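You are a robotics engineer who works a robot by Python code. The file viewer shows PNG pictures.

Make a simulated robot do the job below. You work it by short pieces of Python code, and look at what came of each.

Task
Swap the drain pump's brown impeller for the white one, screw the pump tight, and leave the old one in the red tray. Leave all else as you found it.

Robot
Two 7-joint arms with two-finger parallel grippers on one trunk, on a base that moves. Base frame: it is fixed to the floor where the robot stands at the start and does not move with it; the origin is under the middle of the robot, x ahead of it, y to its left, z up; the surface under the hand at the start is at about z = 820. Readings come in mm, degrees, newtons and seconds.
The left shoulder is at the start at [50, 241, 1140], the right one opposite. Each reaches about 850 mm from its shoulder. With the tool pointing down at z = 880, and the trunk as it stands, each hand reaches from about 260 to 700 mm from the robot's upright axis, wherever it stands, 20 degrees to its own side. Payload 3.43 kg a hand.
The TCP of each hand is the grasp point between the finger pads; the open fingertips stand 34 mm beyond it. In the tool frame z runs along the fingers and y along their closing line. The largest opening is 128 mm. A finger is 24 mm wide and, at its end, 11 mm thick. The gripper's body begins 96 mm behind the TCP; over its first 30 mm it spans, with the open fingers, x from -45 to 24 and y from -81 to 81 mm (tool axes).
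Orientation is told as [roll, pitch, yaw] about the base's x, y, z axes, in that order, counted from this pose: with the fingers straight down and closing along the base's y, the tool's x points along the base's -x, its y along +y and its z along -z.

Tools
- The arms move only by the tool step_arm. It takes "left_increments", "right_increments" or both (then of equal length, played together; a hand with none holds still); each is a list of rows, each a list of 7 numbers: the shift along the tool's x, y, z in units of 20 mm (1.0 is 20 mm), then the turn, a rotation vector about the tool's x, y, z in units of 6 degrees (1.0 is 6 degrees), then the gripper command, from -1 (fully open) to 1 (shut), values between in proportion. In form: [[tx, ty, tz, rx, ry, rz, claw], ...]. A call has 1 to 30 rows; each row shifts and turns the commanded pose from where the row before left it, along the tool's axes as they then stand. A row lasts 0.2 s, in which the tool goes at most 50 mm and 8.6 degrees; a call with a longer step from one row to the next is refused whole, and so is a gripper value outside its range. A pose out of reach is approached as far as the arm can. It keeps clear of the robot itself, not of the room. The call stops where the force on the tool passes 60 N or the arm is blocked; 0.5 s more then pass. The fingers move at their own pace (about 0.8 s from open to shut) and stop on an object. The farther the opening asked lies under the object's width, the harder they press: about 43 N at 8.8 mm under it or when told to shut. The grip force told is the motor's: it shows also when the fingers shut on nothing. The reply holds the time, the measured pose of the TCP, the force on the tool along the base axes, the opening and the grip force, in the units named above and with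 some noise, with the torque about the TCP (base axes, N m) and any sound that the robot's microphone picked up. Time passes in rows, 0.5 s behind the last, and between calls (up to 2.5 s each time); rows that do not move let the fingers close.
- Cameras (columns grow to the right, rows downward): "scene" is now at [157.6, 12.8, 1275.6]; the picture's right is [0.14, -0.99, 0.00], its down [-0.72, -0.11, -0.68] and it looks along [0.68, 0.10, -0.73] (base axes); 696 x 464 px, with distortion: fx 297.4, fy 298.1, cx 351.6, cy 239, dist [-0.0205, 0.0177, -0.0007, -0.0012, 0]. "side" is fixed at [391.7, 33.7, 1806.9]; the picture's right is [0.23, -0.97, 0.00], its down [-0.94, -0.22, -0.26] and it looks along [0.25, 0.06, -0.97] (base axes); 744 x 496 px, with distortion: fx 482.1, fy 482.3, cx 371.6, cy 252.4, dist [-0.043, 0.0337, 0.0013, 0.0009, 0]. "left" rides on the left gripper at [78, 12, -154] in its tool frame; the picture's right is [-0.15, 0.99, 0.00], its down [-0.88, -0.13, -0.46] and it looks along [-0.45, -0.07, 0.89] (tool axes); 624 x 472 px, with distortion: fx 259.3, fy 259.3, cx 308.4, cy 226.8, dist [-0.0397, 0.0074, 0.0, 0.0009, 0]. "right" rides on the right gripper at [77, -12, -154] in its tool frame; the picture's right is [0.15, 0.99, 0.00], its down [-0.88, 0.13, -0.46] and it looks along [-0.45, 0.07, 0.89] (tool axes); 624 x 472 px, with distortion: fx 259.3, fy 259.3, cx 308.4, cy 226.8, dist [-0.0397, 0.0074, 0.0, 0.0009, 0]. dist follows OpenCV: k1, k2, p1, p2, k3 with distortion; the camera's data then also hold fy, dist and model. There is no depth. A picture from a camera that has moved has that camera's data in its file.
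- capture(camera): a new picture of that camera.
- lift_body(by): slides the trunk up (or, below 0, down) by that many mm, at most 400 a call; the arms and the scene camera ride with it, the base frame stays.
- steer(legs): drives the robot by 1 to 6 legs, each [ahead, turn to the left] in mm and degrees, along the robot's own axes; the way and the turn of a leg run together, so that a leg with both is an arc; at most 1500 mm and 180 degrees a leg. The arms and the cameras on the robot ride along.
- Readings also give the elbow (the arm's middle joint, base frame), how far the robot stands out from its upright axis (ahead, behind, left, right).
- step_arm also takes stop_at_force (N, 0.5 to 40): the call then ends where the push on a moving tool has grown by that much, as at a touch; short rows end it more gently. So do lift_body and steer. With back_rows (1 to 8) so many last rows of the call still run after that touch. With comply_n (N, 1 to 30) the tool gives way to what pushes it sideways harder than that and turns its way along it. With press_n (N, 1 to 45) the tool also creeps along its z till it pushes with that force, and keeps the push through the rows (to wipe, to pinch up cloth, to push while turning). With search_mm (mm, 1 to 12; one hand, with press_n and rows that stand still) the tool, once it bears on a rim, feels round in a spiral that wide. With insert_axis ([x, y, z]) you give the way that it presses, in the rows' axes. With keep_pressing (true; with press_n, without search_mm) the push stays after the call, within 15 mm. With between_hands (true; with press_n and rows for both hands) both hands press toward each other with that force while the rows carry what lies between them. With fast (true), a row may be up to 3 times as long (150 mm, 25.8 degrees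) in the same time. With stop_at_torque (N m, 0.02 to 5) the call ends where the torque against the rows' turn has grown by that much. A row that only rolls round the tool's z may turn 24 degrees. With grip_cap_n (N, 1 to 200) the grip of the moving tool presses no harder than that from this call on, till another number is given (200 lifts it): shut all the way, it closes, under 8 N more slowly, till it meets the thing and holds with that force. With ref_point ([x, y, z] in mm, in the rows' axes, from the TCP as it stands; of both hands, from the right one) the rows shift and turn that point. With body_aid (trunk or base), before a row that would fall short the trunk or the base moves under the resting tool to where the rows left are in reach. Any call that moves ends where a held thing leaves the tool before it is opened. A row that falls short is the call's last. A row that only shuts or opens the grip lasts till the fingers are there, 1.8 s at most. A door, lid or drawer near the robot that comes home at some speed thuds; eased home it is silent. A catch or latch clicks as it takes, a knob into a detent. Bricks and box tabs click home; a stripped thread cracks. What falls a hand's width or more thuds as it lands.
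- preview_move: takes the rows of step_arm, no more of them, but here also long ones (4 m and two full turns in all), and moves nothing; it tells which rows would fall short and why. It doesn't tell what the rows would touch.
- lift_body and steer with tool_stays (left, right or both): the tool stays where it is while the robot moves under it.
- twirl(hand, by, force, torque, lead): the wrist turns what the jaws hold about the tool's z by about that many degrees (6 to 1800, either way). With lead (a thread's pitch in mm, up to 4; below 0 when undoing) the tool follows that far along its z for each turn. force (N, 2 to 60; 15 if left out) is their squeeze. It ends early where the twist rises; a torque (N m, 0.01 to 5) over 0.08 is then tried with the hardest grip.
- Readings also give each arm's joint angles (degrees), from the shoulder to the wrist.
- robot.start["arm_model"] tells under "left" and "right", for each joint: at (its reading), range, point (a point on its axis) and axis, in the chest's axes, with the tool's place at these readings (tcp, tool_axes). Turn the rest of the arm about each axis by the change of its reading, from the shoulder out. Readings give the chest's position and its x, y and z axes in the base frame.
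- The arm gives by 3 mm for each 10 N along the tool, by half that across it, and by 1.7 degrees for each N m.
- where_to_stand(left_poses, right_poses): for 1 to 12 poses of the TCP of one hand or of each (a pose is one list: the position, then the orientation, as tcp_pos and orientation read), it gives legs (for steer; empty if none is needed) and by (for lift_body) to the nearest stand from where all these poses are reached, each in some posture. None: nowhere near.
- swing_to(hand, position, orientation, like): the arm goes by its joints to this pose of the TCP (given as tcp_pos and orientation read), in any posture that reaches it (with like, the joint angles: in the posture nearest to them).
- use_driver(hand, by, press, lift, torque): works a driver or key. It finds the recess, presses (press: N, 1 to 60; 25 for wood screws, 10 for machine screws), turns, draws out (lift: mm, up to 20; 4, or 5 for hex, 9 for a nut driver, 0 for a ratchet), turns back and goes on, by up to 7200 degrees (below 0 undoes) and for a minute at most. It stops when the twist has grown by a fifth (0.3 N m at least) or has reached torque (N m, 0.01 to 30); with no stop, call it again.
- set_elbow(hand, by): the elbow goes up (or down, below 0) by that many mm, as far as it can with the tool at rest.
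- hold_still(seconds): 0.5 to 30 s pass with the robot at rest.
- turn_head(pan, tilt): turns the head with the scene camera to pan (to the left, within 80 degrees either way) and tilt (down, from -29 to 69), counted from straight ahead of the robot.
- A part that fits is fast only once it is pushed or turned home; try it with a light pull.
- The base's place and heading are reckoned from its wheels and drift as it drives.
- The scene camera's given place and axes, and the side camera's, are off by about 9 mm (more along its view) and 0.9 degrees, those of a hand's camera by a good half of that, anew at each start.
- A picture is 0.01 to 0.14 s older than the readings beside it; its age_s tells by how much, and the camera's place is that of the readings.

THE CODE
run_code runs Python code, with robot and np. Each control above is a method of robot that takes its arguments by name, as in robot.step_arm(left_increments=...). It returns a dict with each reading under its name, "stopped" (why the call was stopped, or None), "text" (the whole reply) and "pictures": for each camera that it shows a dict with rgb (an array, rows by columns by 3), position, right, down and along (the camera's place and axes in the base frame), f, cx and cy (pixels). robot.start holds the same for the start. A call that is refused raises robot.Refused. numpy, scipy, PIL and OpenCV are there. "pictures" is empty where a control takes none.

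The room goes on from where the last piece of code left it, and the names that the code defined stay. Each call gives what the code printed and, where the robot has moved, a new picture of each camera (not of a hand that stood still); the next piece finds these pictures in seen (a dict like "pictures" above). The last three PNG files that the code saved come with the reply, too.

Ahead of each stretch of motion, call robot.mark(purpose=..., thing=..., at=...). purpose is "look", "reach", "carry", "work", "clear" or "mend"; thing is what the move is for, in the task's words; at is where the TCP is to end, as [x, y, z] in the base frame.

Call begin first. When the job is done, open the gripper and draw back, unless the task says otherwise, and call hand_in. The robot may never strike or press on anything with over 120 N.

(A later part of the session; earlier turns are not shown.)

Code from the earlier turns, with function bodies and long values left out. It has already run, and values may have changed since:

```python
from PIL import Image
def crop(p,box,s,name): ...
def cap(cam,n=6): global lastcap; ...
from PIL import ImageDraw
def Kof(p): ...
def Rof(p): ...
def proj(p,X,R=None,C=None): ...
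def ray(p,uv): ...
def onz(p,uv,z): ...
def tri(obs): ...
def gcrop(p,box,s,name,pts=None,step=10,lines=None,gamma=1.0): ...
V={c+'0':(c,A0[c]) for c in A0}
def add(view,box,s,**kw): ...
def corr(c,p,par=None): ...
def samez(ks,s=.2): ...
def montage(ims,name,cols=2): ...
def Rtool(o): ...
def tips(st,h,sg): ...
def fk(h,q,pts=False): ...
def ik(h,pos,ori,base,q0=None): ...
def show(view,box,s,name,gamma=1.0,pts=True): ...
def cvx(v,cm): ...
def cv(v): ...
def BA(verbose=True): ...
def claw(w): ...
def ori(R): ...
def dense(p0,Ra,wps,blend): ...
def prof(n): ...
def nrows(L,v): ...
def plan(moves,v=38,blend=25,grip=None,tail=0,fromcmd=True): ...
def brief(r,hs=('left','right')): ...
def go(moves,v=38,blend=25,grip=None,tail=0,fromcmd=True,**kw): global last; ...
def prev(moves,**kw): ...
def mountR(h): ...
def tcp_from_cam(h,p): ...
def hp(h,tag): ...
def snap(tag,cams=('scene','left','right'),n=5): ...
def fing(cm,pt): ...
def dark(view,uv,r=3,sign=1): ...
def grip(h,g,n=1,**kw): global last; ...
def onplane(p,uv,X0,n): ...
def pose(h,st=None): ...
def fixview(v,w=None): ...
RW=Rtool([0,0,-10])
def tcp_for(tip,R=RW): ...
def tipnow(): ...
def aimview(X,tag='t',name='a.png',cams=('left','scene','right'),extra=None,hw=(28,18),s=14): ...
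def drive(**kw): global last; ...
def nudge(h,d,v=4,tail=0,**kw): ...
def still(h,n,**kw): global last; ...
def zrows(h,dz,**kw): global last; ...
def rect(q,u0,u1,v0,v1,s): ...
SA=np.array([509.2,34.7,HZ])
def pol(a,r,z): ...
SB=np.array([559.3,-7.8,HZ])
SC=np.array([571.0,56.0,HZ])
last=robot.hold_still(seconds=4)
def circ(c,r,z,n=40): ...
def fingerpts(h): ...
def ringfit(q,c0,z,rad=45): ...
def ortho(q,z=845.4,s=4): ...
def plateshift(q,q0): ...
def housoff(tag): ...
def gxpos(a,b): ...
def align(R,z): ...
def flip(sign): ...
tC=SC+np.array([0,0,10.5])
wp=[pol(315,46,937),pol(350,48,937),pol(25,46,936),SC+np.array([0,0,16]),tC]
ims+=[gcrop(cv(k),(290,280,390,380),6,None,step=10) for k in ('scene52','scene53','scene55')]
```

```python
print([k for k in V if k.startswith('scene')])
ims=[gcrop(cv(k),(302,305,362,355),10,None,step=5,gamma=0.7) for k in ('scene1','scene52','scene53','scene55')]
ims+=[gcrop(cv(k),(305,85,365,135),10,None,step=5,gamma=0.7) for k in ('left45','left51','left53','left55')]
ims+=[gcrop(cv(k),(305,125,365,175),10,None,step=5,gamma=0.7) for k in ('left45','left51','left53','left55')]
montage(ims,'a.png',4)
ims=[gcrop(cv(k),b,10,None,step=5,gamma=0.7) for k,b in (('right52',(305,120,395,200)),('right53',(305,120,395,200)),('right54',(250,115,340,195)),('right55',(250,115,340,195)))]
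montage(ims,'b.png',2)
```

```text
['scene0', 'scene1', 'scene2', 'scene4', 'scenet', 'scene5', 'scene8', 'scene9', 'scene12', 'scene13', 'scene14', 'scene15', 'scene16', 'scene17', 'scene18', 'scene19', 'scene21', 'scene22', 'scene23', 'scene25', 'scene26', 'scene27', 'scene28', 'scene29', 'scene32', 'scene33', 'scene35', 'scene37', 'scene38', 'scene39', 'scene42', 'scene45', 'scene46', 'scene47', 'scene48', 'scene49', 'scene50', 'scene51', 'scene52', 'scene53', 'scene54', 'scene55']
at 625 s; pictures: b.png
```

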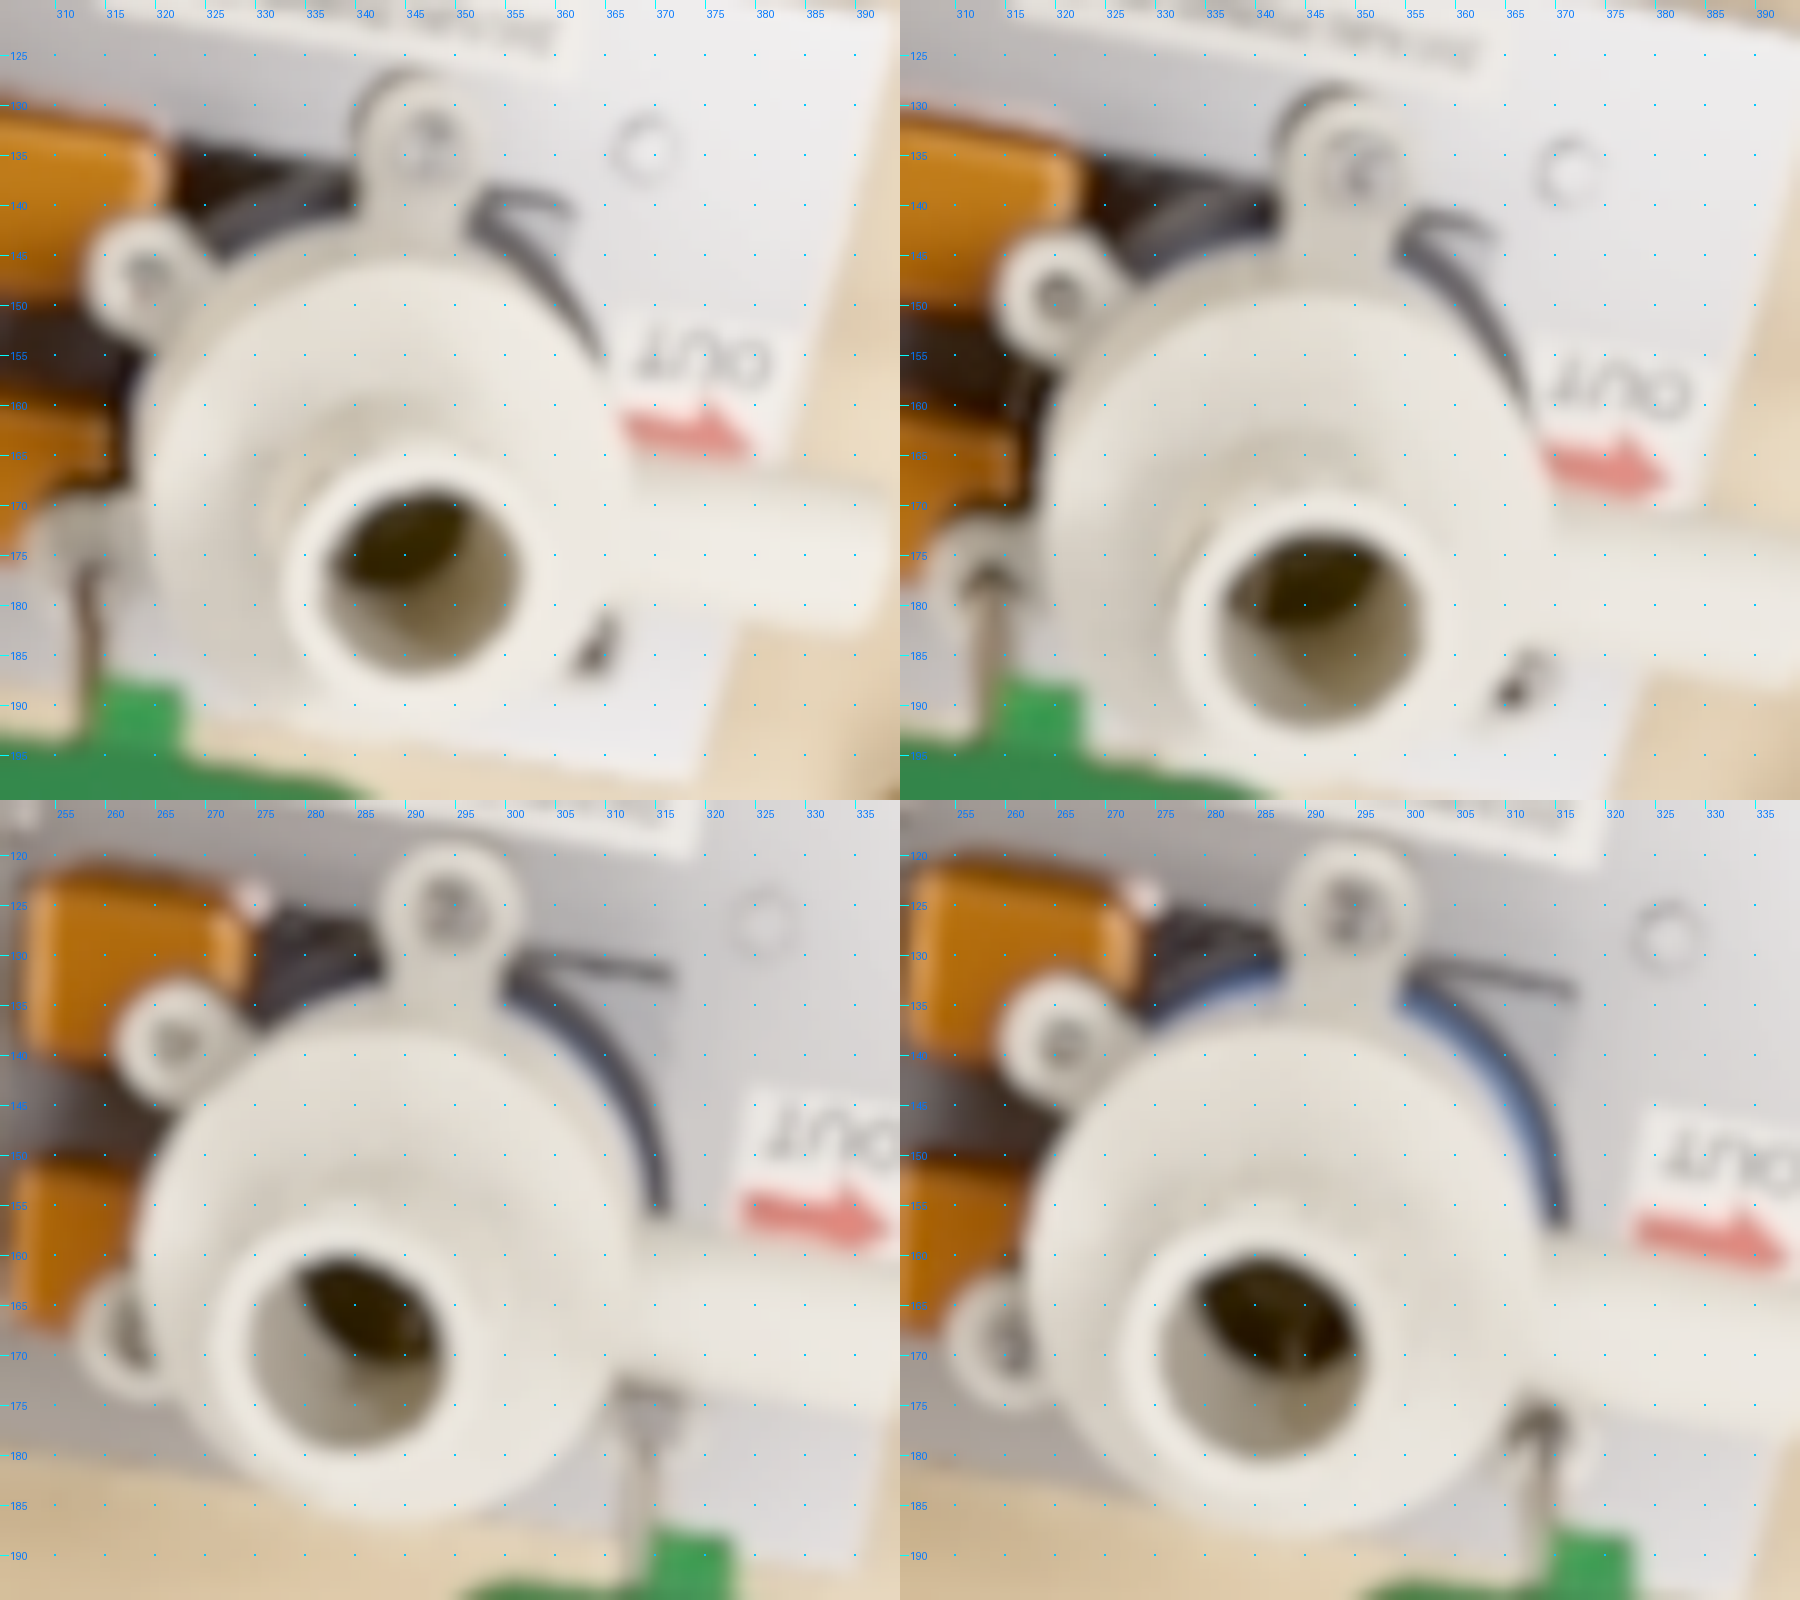

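```python
ims=[gcrop(cv(k),(302,305,362,355),8,None,step=5,gamma=0.7) for k in ('scene1','scene52','scene55')]
ims+=[gcrop(cv(k),(305,85,365,135),8,None,step=5,gamma=0.7) for k in ('left51','left53','left55')]
ims+=[gcrop(cv(k),(305,125,365,175),8,None,step=5,gamma=0.7) for k in ('left51','left53','left55')]
montage(ims,'c.png',3)
print([k for k in V if not k.startswith('scene')])
```

```text
['side0', 'left0', 'right0', 'left1', 'right1', 'left2', 'right2', 'right3', 'left4', 'right4', 'leftt', 'rightt', 'left5', 'right5', 'left6', 'right6', 'left7', 'left8', 'right8', 'left9', 'right9', 'side9', 'right10', 'left11', 'left12', 'left13', 'right13', 'left14', 'right14', 'left15', 'right15', 'left16', 'right16', 'left17', 'right17', 'left18', 'right18', 'side18', 'left19', 'right19', 'left20', 'right20', 'left21', 'right21', 'left22', 'right22', 'left23', 'right23', 'left24', 'left25', 'right25', 'left26', 'right26', 'left27', 'right27', 'left28', 'right28', 'side28', 'left29', 'right29', 'left30', 'right30', 'left31', 'right31', 'left32', 'right32', 'left33', 'right33', 'left34', 'left35', 'right35', 'right36', 'left37', 'right37', 'left38', 'right38', 'side39', 'right40', 'right41', 'left42', 'right42', 'left43', 'right44', 'left45', 'right45', 'left46', 'right46', 'left47', 'right47', 'left48', 'right48', 'left49', 'right49', 'left50', 'right50', 'left51', 'right51', 'right52', 'left52', 'left53', 'right53', 'right54', 'left54', 'left55', 'right55']
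at 625 s; pictures: c.png
```

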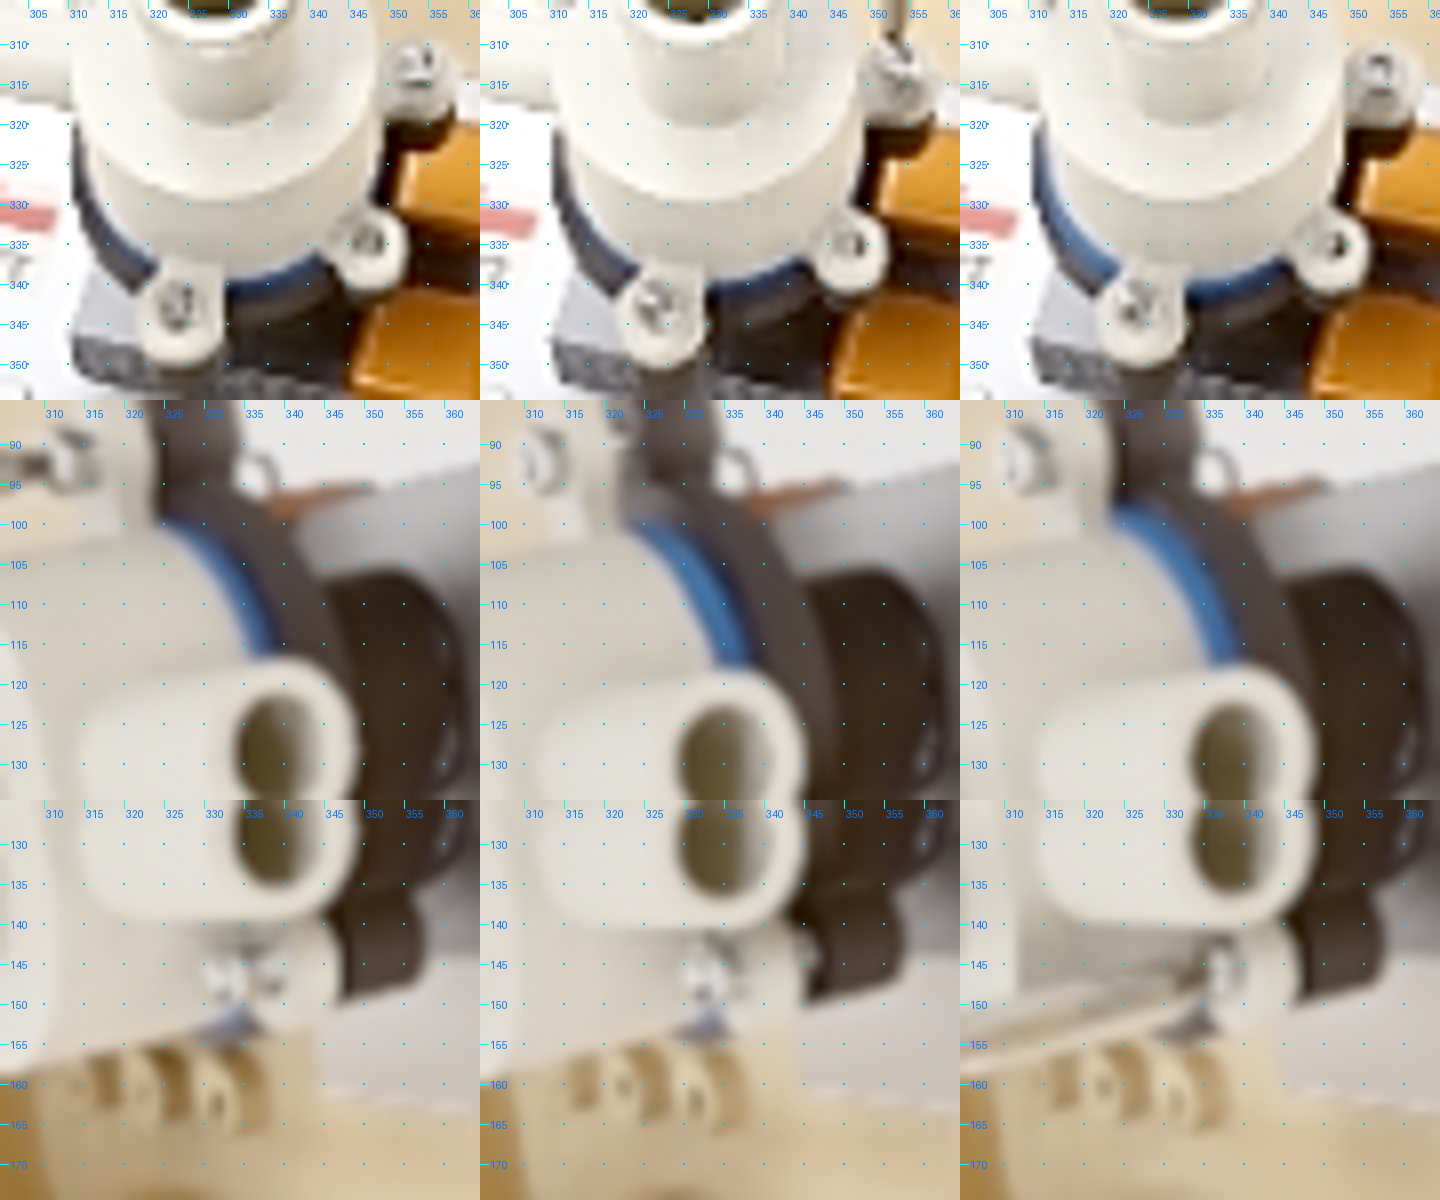

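```python
ks=['left25','left26','left29','left30','left31','left32','left33','left34','left35','left37','left38','left42','left43','right42','scene28','scene38']
ims=[]
for k in ks:
    q=cv(k); X=np.array([546.1,27.65,908]); u,v=proj(q,X)[0]
    d=np.linalg.norm(np.array(q['position'])-X); hw=int(55*q['f']/d)
    u,v=int(u),int(v)
    im=gcrop(q,(u-hw,v-hw,u+hw,v+hw),440/(2*hw),None,step=50,gamma=0.7).resize((440,440))
    ImageDraw.Draw(im).text((5,425),k,fill=(255,0,0)); ims.append(im)
montage(ims,'d.png',4)
```

```text
at 625 s; pictures: d.png
```

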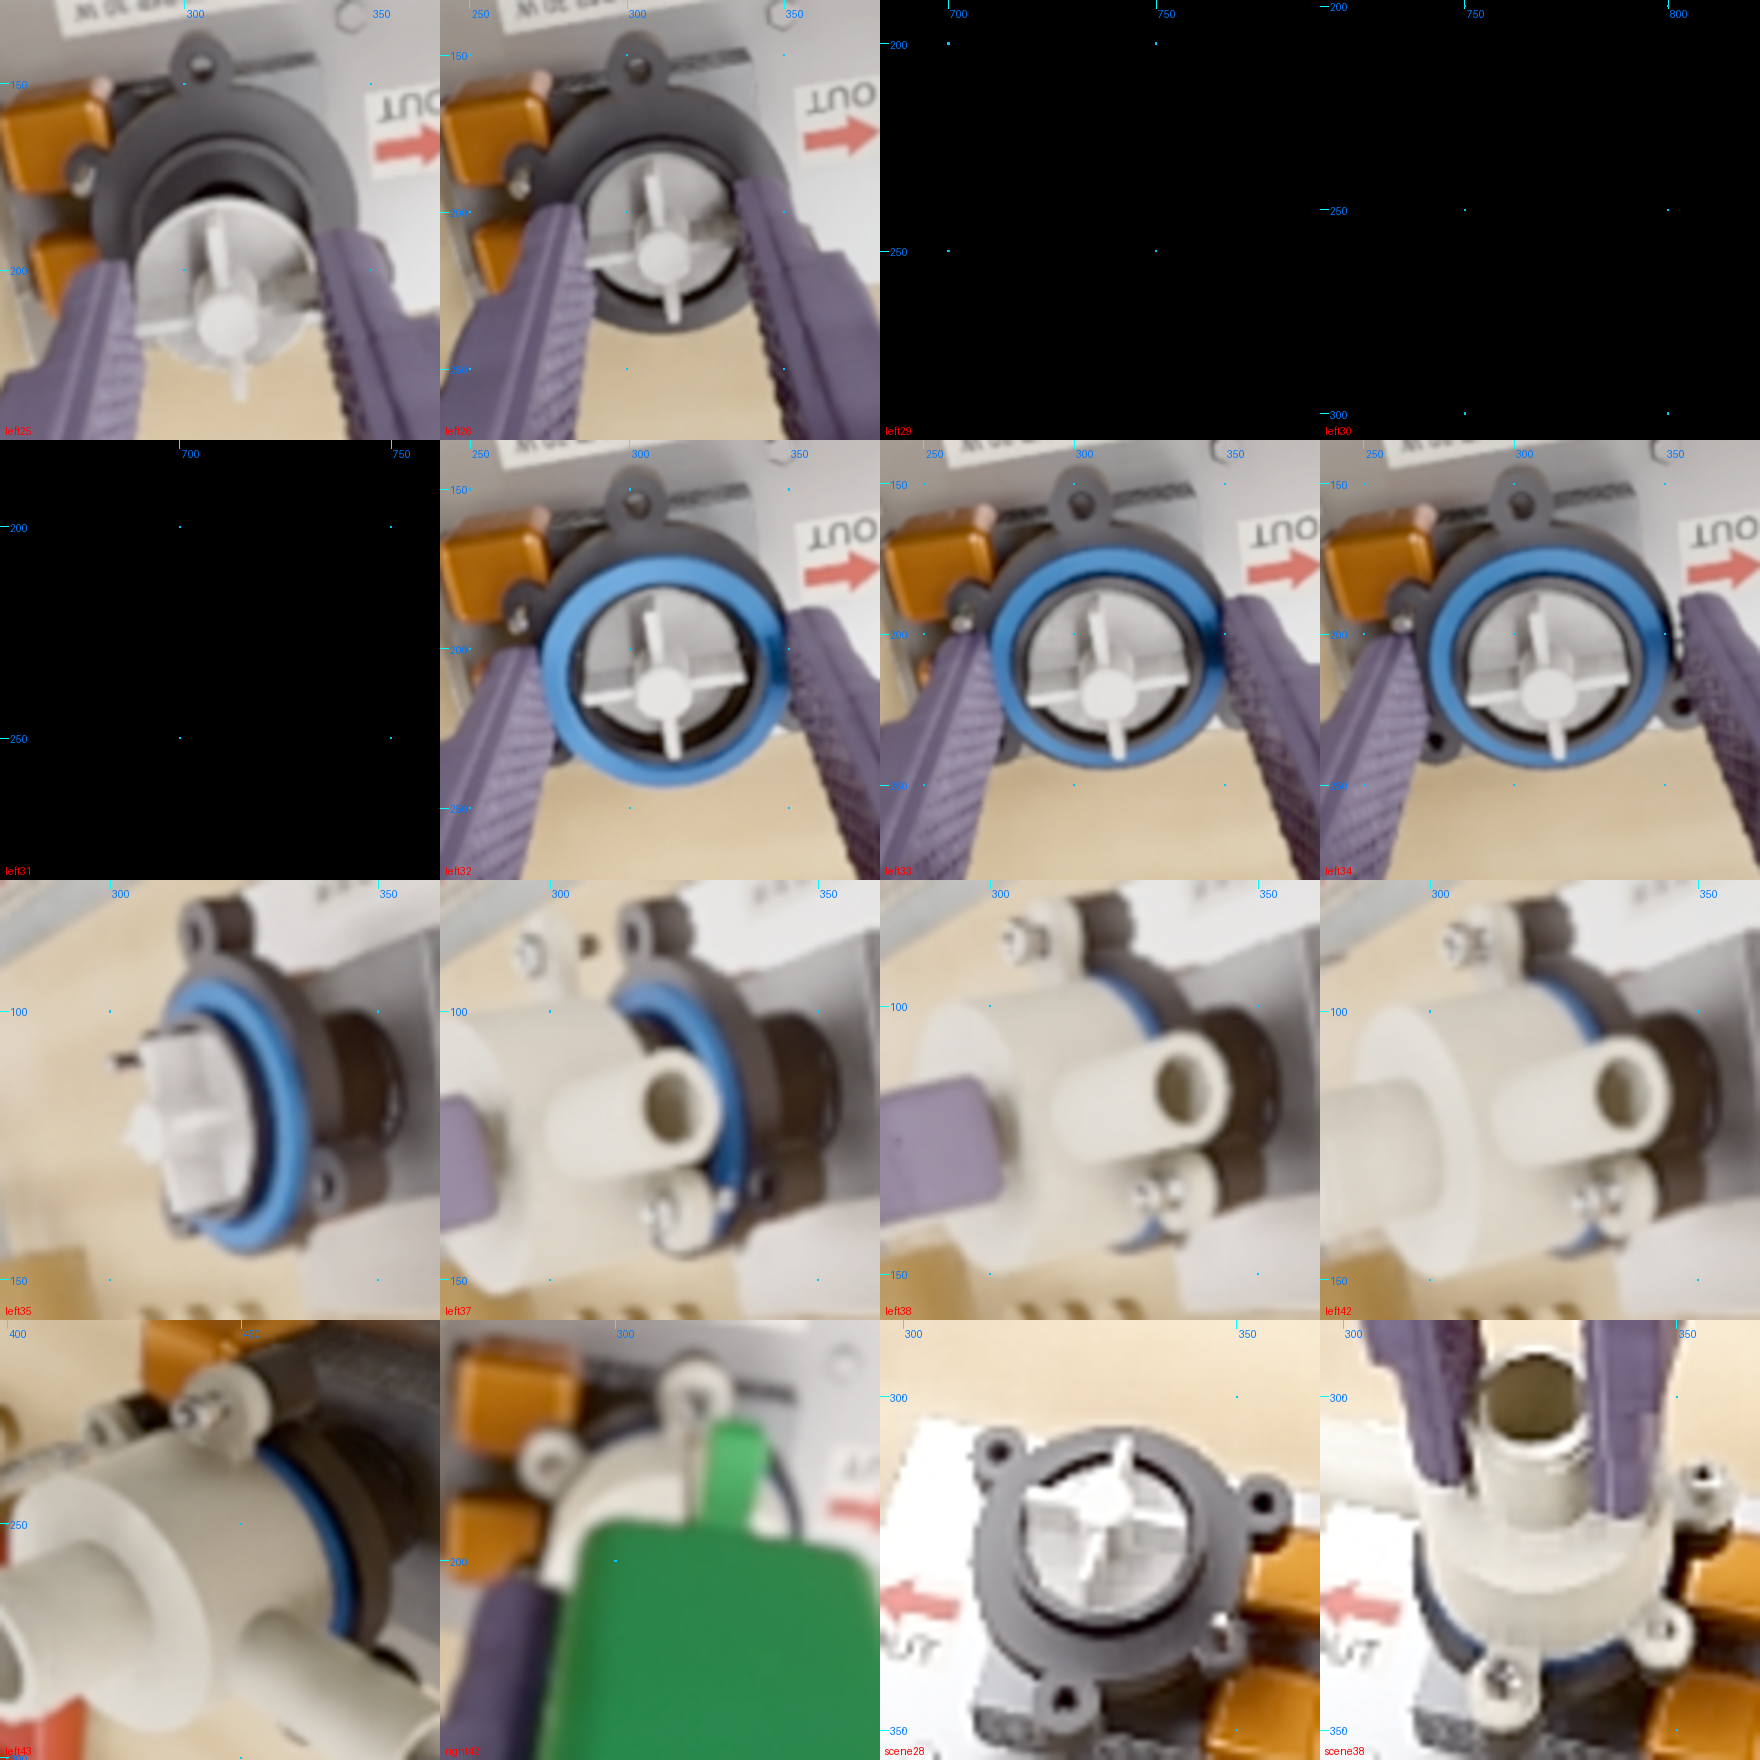

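```python
import cv2
def ortho(k,z,c=(546.1,27.65),hw=45,s=10,gamma=0.7,circles=(),cc=None):
    q=cv(k); n=2*hw*s
    xs=c[0]+hw-(np.arange(n)+.5)/s; ys=c[1]+hw-(np.arange(n)+.5)/s
    X,Y=np.meshgrid(xs,ys,indexing='ij')
    P=np.stack([X.ravel(),Y.ravel(),np.full(n*n,z)],1)
    uv=np.array(proj(q,P)).reshape(n,n,2).astype(np.float32)
    a=cv2.remap(np.ascontiguousarray(q['rgb']).astype(np.uint8),uv[...,0],uv[...,1],cv2.INTER_CUBIC)
    a=(255*(a/255.)**gamma).astype(np.uint8)
    im=Image.fromarray(a); d=ImageDraw.Draw(im)
    cc=c if cc is None else cc
    u0=(c[1]+hw-cc[1])*s; v0=(c[0]+hw-cc[0])*s
    for r in circles:
        for t in np.radians(np.arange(0,360,5)):
            u=u0+r*s*np.cos(t); v=v0+r*s*np.sin(t); d.rectangle([u-1,v-1,u+1,v+1],fill=(255,0,0))
    d.text((5,5),k+' z=%g'%z,fill=(255,0,0))
    return im
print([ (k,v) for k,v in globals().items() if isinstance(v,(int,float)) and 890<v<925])
montage([ortho('left34',908,circles=(22,29,33)),ortho('scene28',908,circles=(22,29,33)),ortho('right55',908,circles=(22,29,33)),ortho('scene55',908,circles=(22,29,33))],'d.png',2)
```

```text
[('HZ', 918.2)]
at 625 s; pictures: d.png
```

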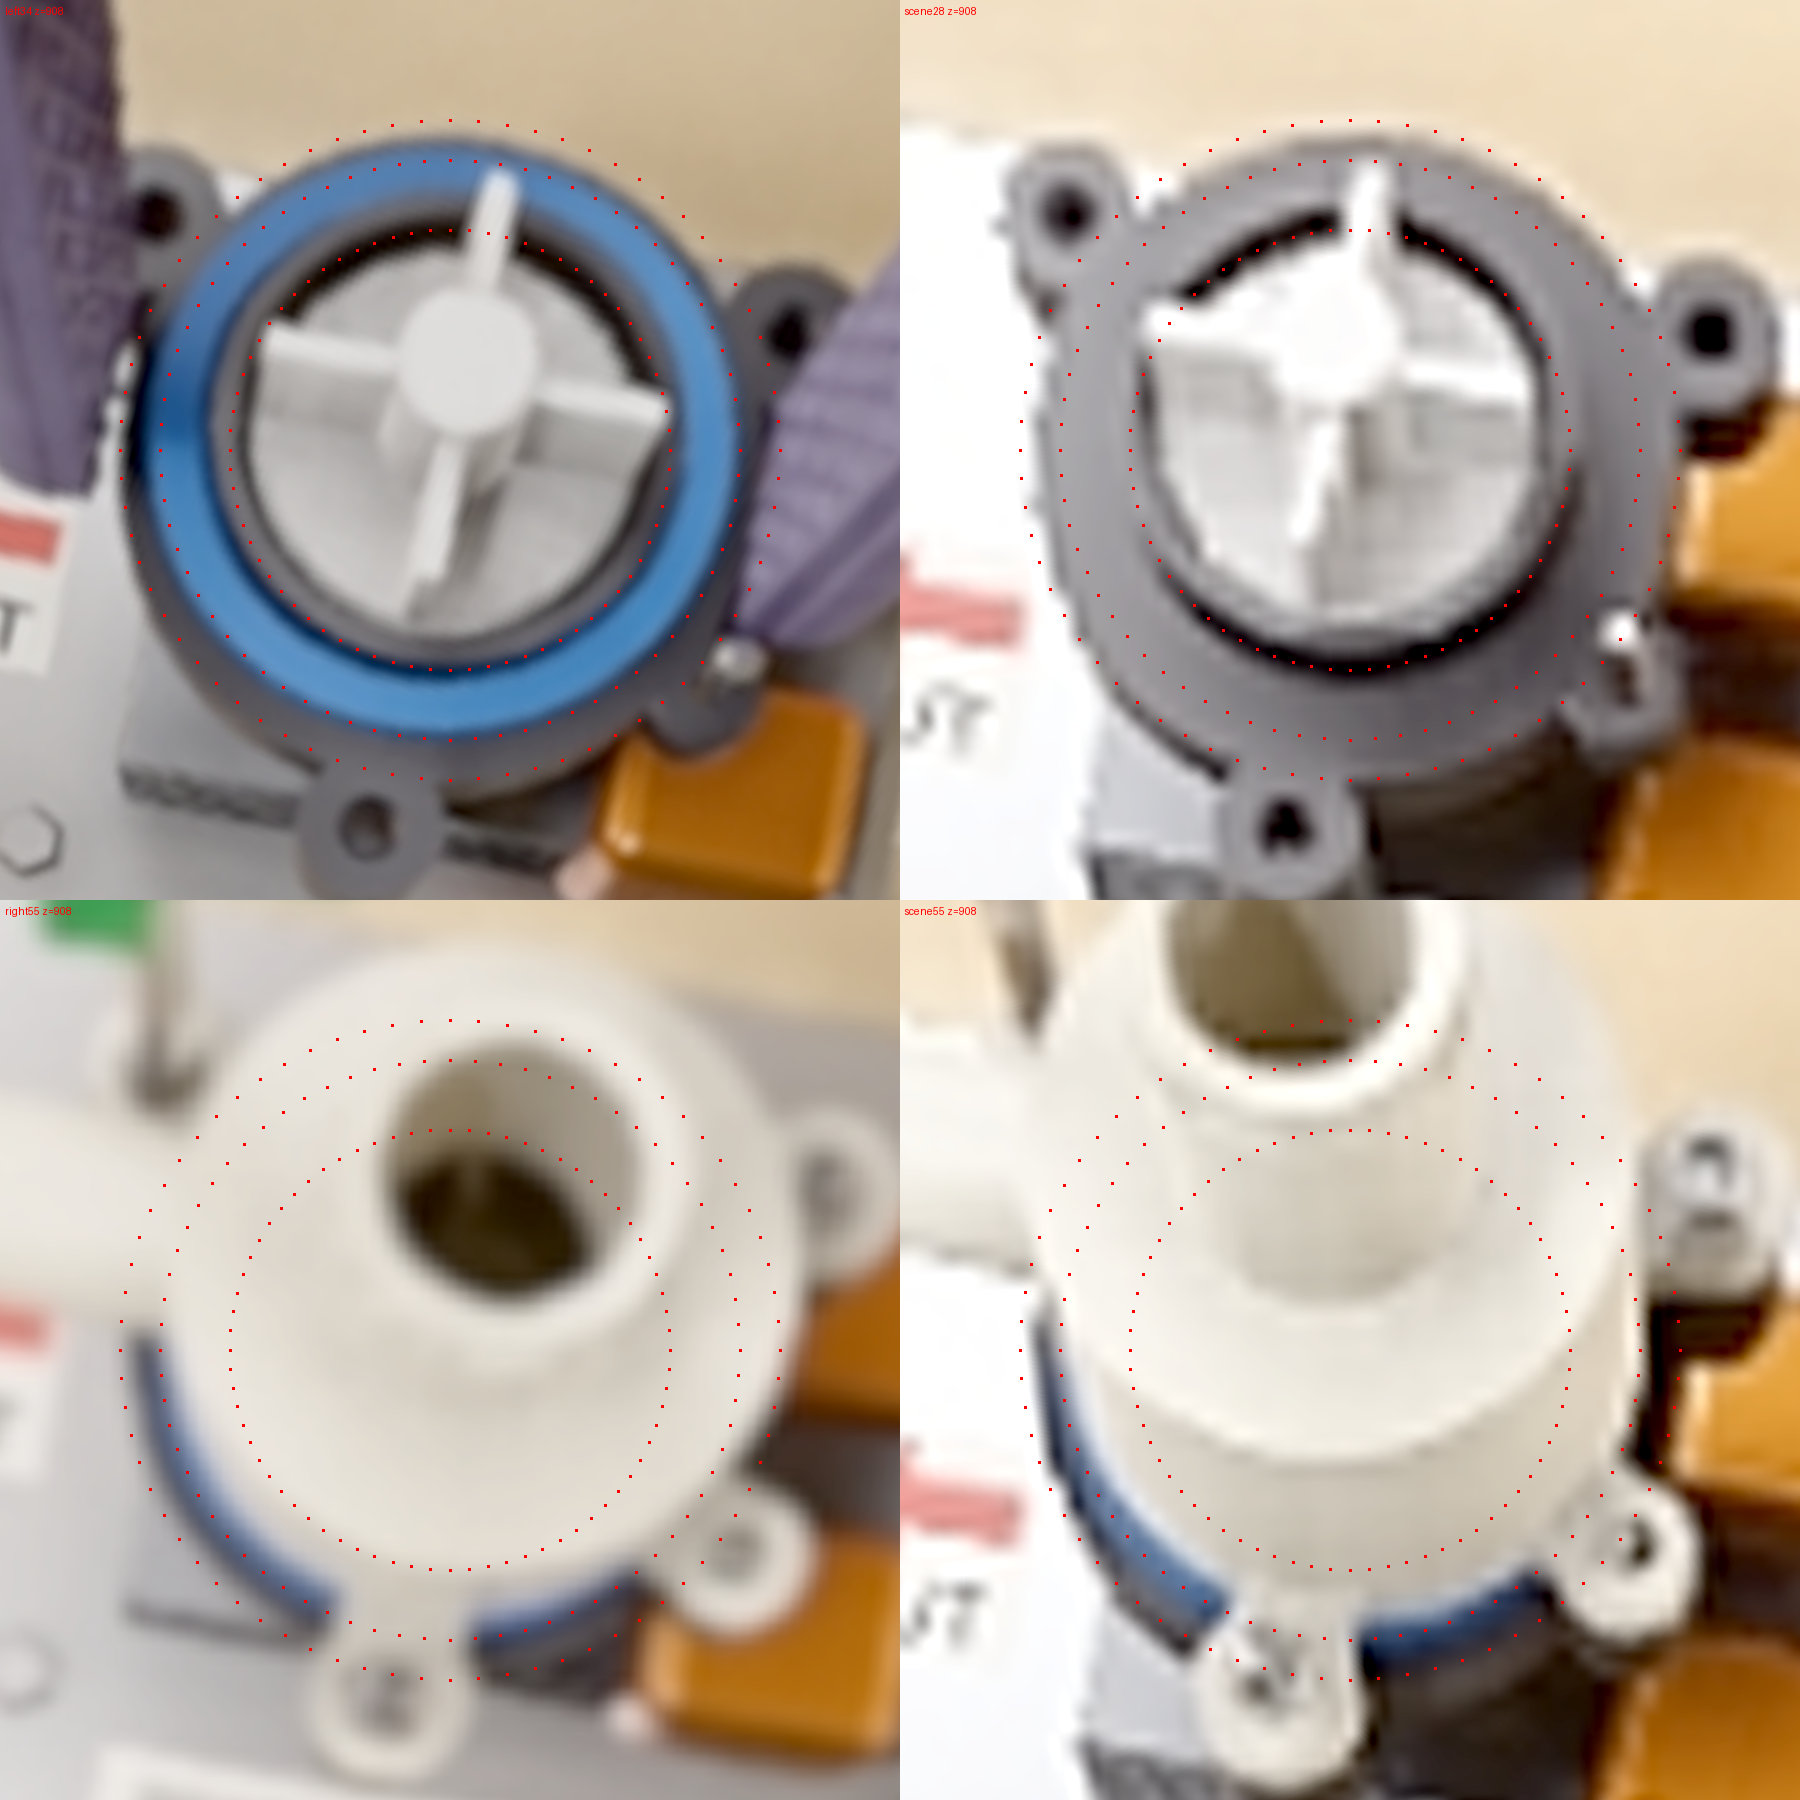

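```python
def radial(k,z,angs,rs=np.arange(20,38,0.1),c=(546.1,27.65)):
    q=cv(k); out=[]
    for a in np.radians(angs):
        P=np.stack([c[0]+rs*np.cos(a),c[1]+rs*np.sin(a),np.full(len(rs),z)],1)
        uv=np.array(proj(q,P)).astype(np.float32)
        out.append(cv2.remap(np.ascontiguousarray(q['rgb']).astype(np.float32),uv[None,:,0],uv[None,:,1],cv2.INTER_CUBIC)[0])
    return rs,np.mean(out,0)
for k in ['scene1','scene38','scene45','scene51','scene52','scene53','scene54','scene55','left7','left42','left45','left51','left53','left54','left55']:
    s=k.ljust(8)
    for angs in ([(105,125),(125,150),(185,210)] if k.startswith('scene') else [(0,20),(110,130),(130,150)]):
        rs,col=radial(k,908.5,np.arange(*angs,2))
        b=col[:,2]-col[:,0]; i=b.argmax(); base=np.median(b[-30:]) if False else 0
        j=i
        while j<len(b)-1 and b[j]>b[i]/2: j+=1
        m=i
        while m>0 and b[m]>b[i]/2: m-=1
        s+='  %s: peak %3.0f  r %.1f..%.1f'%(angs,b[i],rs[m],rs[j])
    print(s)
montage([ortho(k,908.5,circles=(29.5,32),s=6) for k in ('scene1','scene52','scene55','left7','left51','left55','left35','left34','left43')],'d.png',3)
```

```text
scene1    (105, 125): peak   1  r 29.4..30.4  (125, 150): peak  18  r 27.8..30.8  (185, 210): peak  30  r 27.9..31.5
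scene38   (105, 125): peak  10  r 27.8..30.6  (125, 150): peak  21  r 27.1..30.3  (185, 210): peak  25  r 27.4..30.9
scene45   (105, 125): peak   9  r 27.6..30.3  (125, 150): peak  21  r 27.1..30.3  (185, 210): peak  22  r 27.5..30.9
scene51   (105, 125): peak   4  r 28.3..30.7  (125, 150): peak  18  r 27.2..30.3  (185, 210): peak  23  r 27.5..30.7
scene52   (105, 125): peak   2  r 28.4..30.0  (125, 150): peak  17  r 27.1..30.2  (185, 210): peak  24  r 27.4..30.8
scene53   (105, 125): peak  13  r 27.2..30.1  (125, 150): peak  34  r 26.2..29.7  (185, 210): peak  34  r 26.6..30.4
scene54   (105, 125): peak  15  r 27.2..30.3  (125, 150): peak  35  r 26.3..29.9  (185, 210): peak  34  r 26.6..30.3
scene55   (105, 125): peak  45  r 27.0..30.8  (125, 150): peak  65  r 26.7..30.8  (185, 210): peak  45  r 27.2..31.2
left7     (0, 20): peak  18  r 28.4..31.2  (110, 130): peak  54  r 26.6..31.2  (130, 150): peak  40  r 26.8..30.2
left42    (0, 20): peak  22  r 29.7..32.5  (110, 130): peak  58  r 24.6..29.3  (130, 150): peak  41  r 24.7..28.2
left45    (0, 20): peak   7  r 30.0..31.7  (110, 130): peak  73  r 25.7..31.0  (130, 150): peak  55  r 25.5..29.5
left51    (0, 20): peak   3  r 29.8..31.1  (110, 130): peak  67  r 24.8..30.1  (130, 150): peak  52  r 25.0..28.9
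left53    (0, 20): peak  -1  r 29.9..29.9  (110, 130): peak  97  r 21.9..28.9  (130, 150): peak  84  r 23.1..28.2
left54    (0, 20): peak  -1  r 30.0..30.0  (110, 130): peak  94  r 22.0..29.0  (130, 150): peak  84  r 23.1..28.3
left55    (0, 20): peak -15  r 30.5..30.5  (110, 130): peak  93  r 24.7..31.1  (130, 150): peak  90  r 25.1..30.3
at 625 s; pictures: d.png
```

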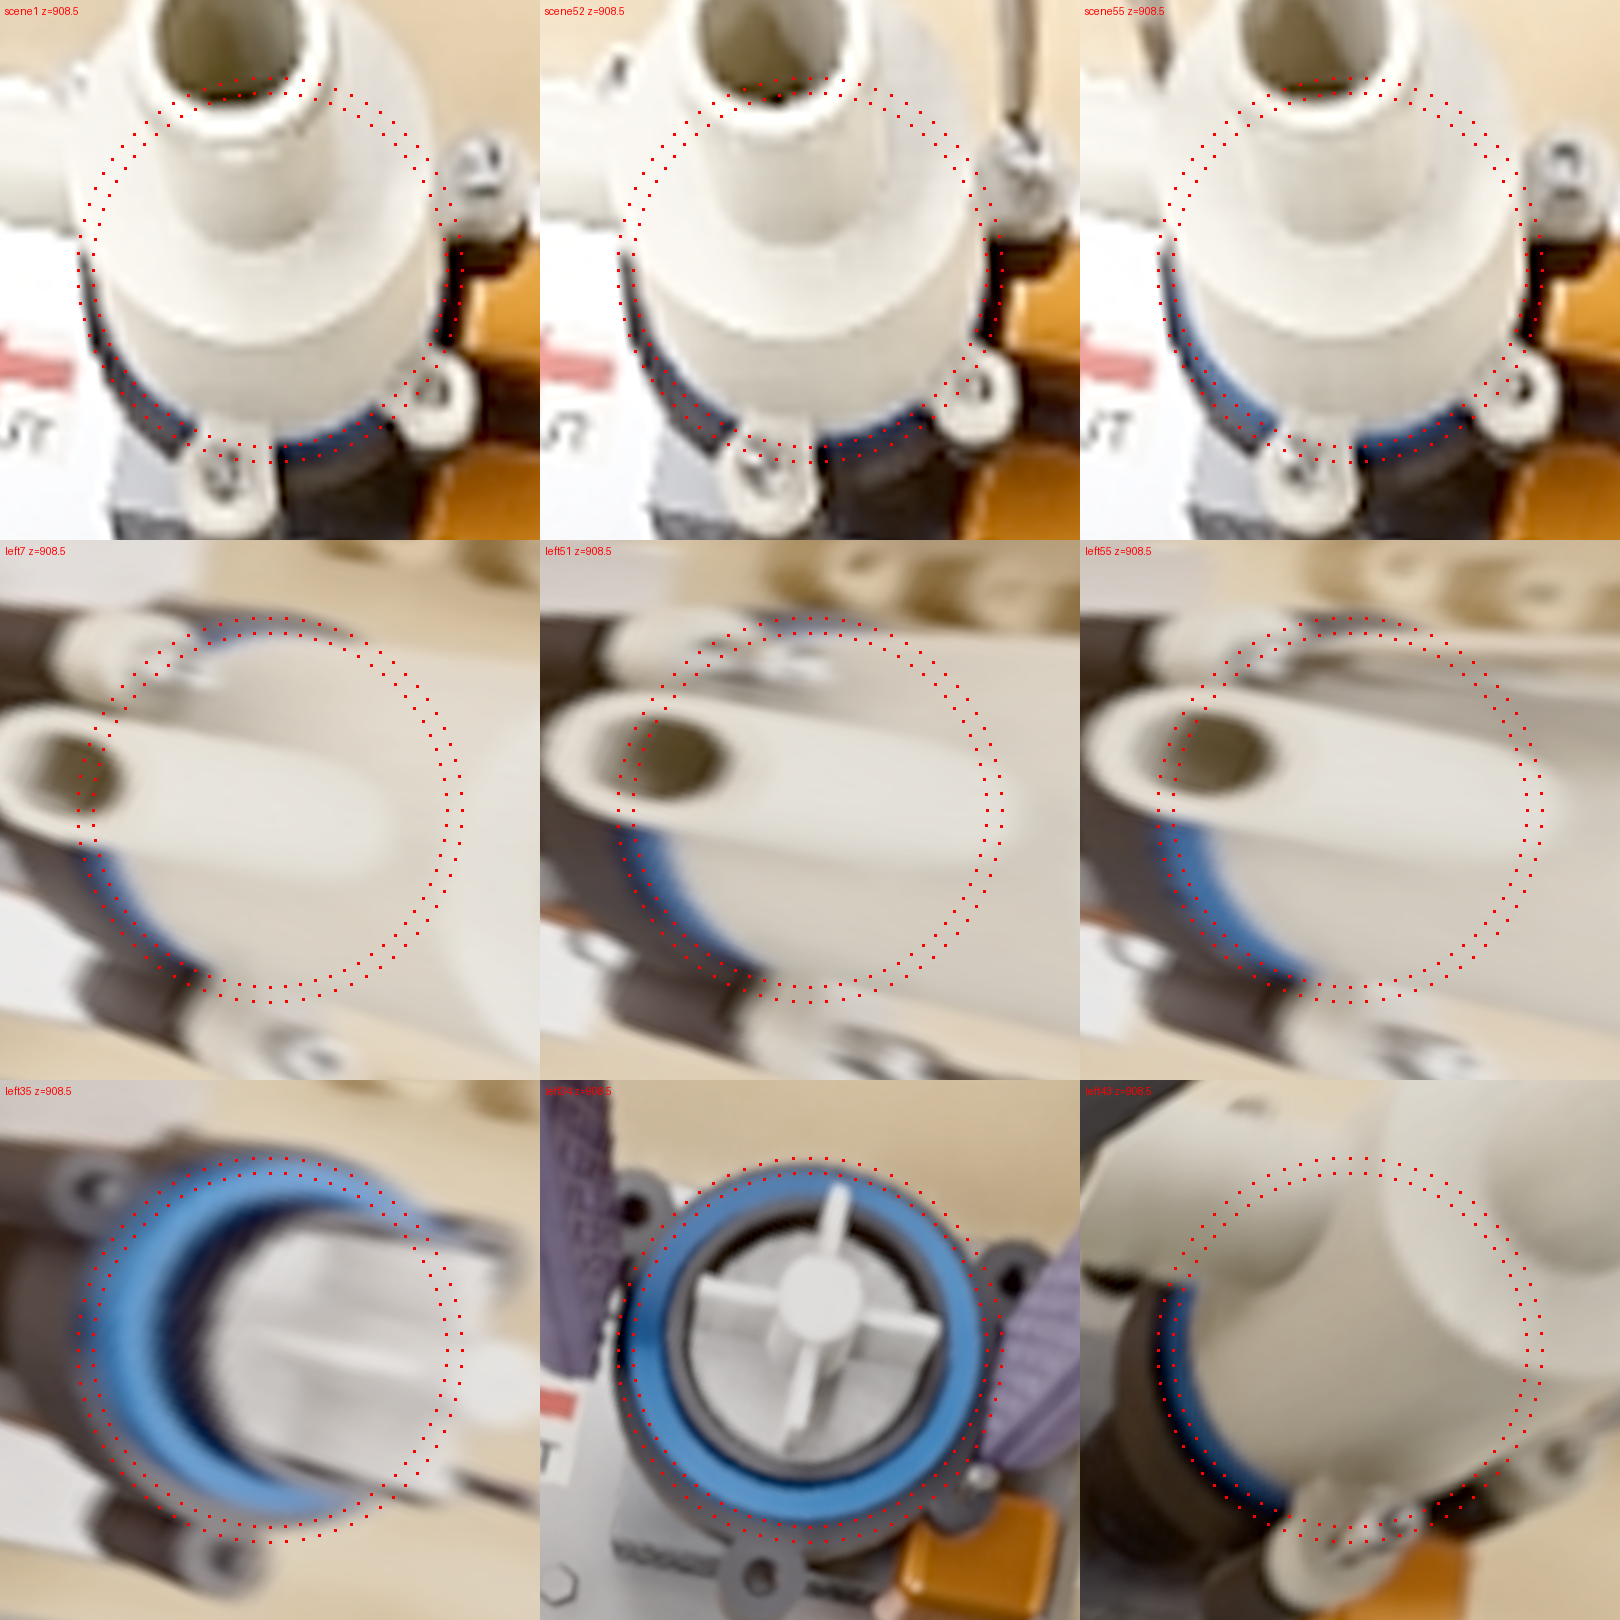

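```python
tA=SA+np.array([0.2,0.2,8.5])
robot.mark(purpose='reach',thing='first pump screw, with the electric driver',at=tcp_for(tA).tolist())
zrows('right',[-4,-9,-14])
wp=[pol(58,42,951),pol(85,43,952),pol(112,44,950),pol(145,43,941),SA+np.array([0,0,15]),tA]
go({'right':[(tcp_for(w),RW) for w in wp]},v=14,blend=6,tail=1)
print(tipnow(), tA)
aimview(SA+np.array([0,0,2.3]),tag='56',cams=('scene','right','left'))
```

```text
t 625.6 stopped: None chest [151.9, -6.9, 1201.4]
  right [571.1, 55.5, 1102.6] [0.3, 0.5, -8.5] F [0.2, -0.6, -3.2] T [-0.01, 0.03, 0.0] w 42.0 42.5
   right joints allow a turn about the tool's z of [280.0, -70.0]
t 628.0 stopped: None chest [152.0, -6.9, 1201.2]
  right [508.5, 37.5, 1082.4] [0.1, 0.1, -9.8] F [-0.1, -0.6, -3.2] T [0.0, -0.01, -0.02] w 42.0 43.0
   right joints allow a turn about the tool's z of [290.0, -90.0]
[509.58  37.16 925.  ] [509.4  34.9 926.7]
at 628 s; pictures: scene, right, side, a.png
```

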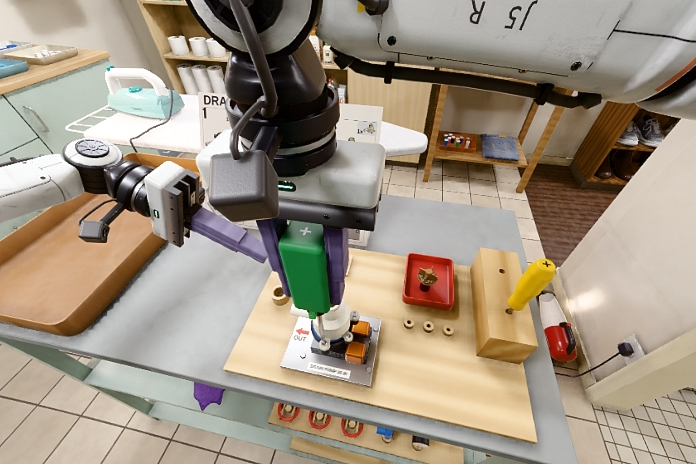

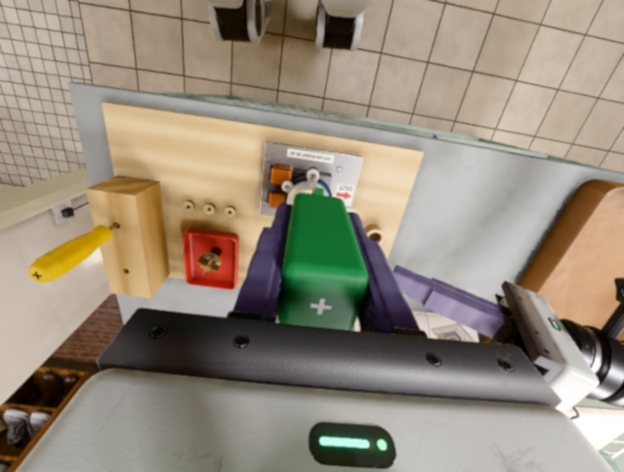

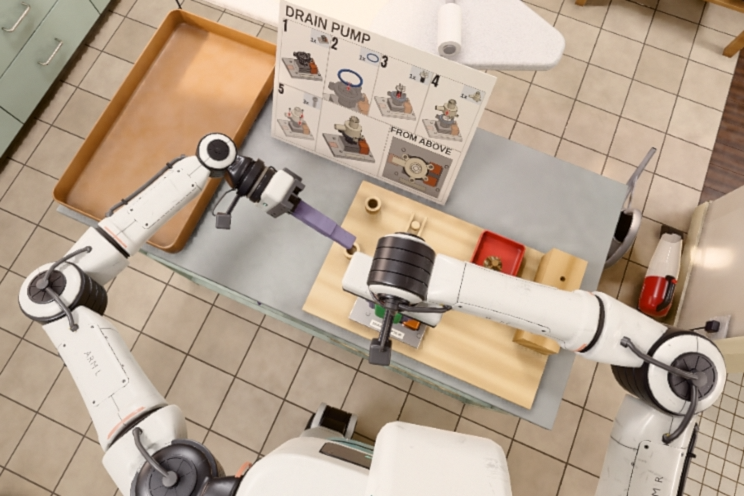

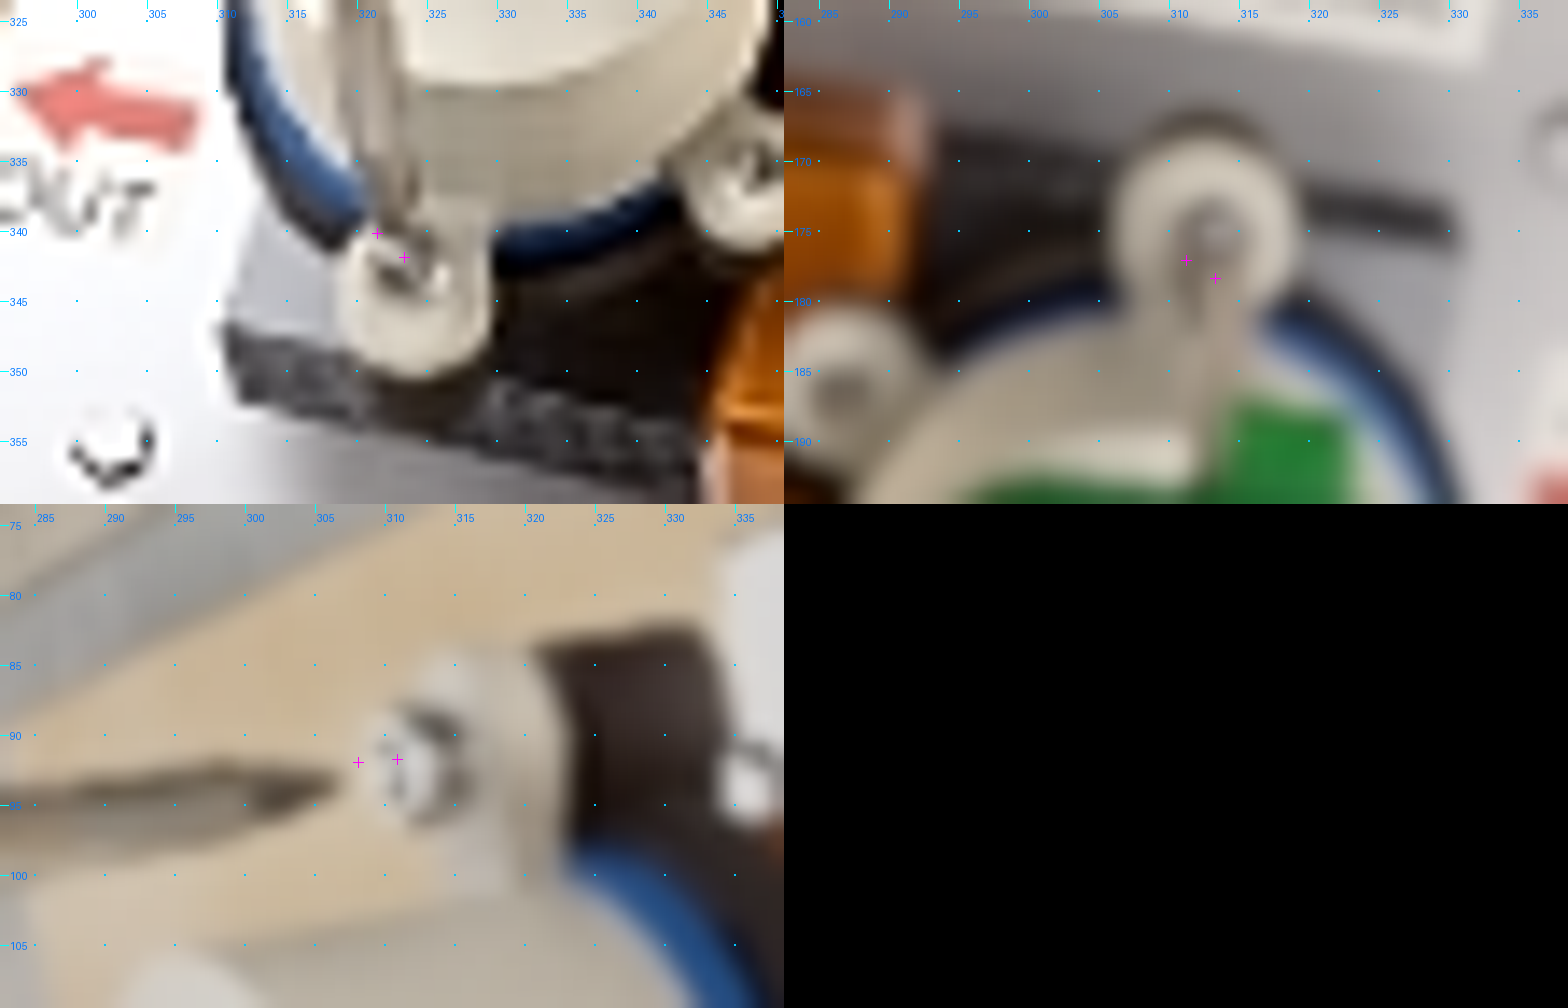

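```python
robot.mark(purpose='work',thing='first pump screw: screw it tight',at=tcp_for(SA+np.array([0,0,-2.5])).tolist())
nudge('right',[-0.2,-1.0,0],tail=1)
print(tipnow())
drive(by=7200,press=15,lift=6)
snap('57')
ims=[gcrop(cv(k),(270,70,370,170),6,None,step=10) for k in ('left45','left55','left57')]
ims+=[gcrop(cv(k),(290,280,390,380),6,None,step=10) for k in ('scene1','scene55','scene57')]
montage(ims,'a.png',3)
```

```text
t 628.9 stopped: None chest [151.9, -7.0, 1201.2]
  right [508.8, 34.2, 1082.7] [0.1, 0.1, -9.8] F [1.3, -0.2, -2.7] T [-0.01, 0.02, -0.03] w 42.0 43.0
   right joints allow a turn about the tool's z of [290.0, -90.0]
[510.03  33.82 925.08]
t 648.1 stopped: the twist has grown chest [152.1, -6.9, 1201.2]
  right [511.2, 33.8, 1073.0] [0.4, 1.0, -8.2] F [-0.5, 0.2, -6.1] T [0.03, 0.05, 0.08] w 42.0 43.0
   heard click
   turned 0.0
tip [509.89  34.4  915.68]
at 648 s; pictures: scene, right, side, a.png
```

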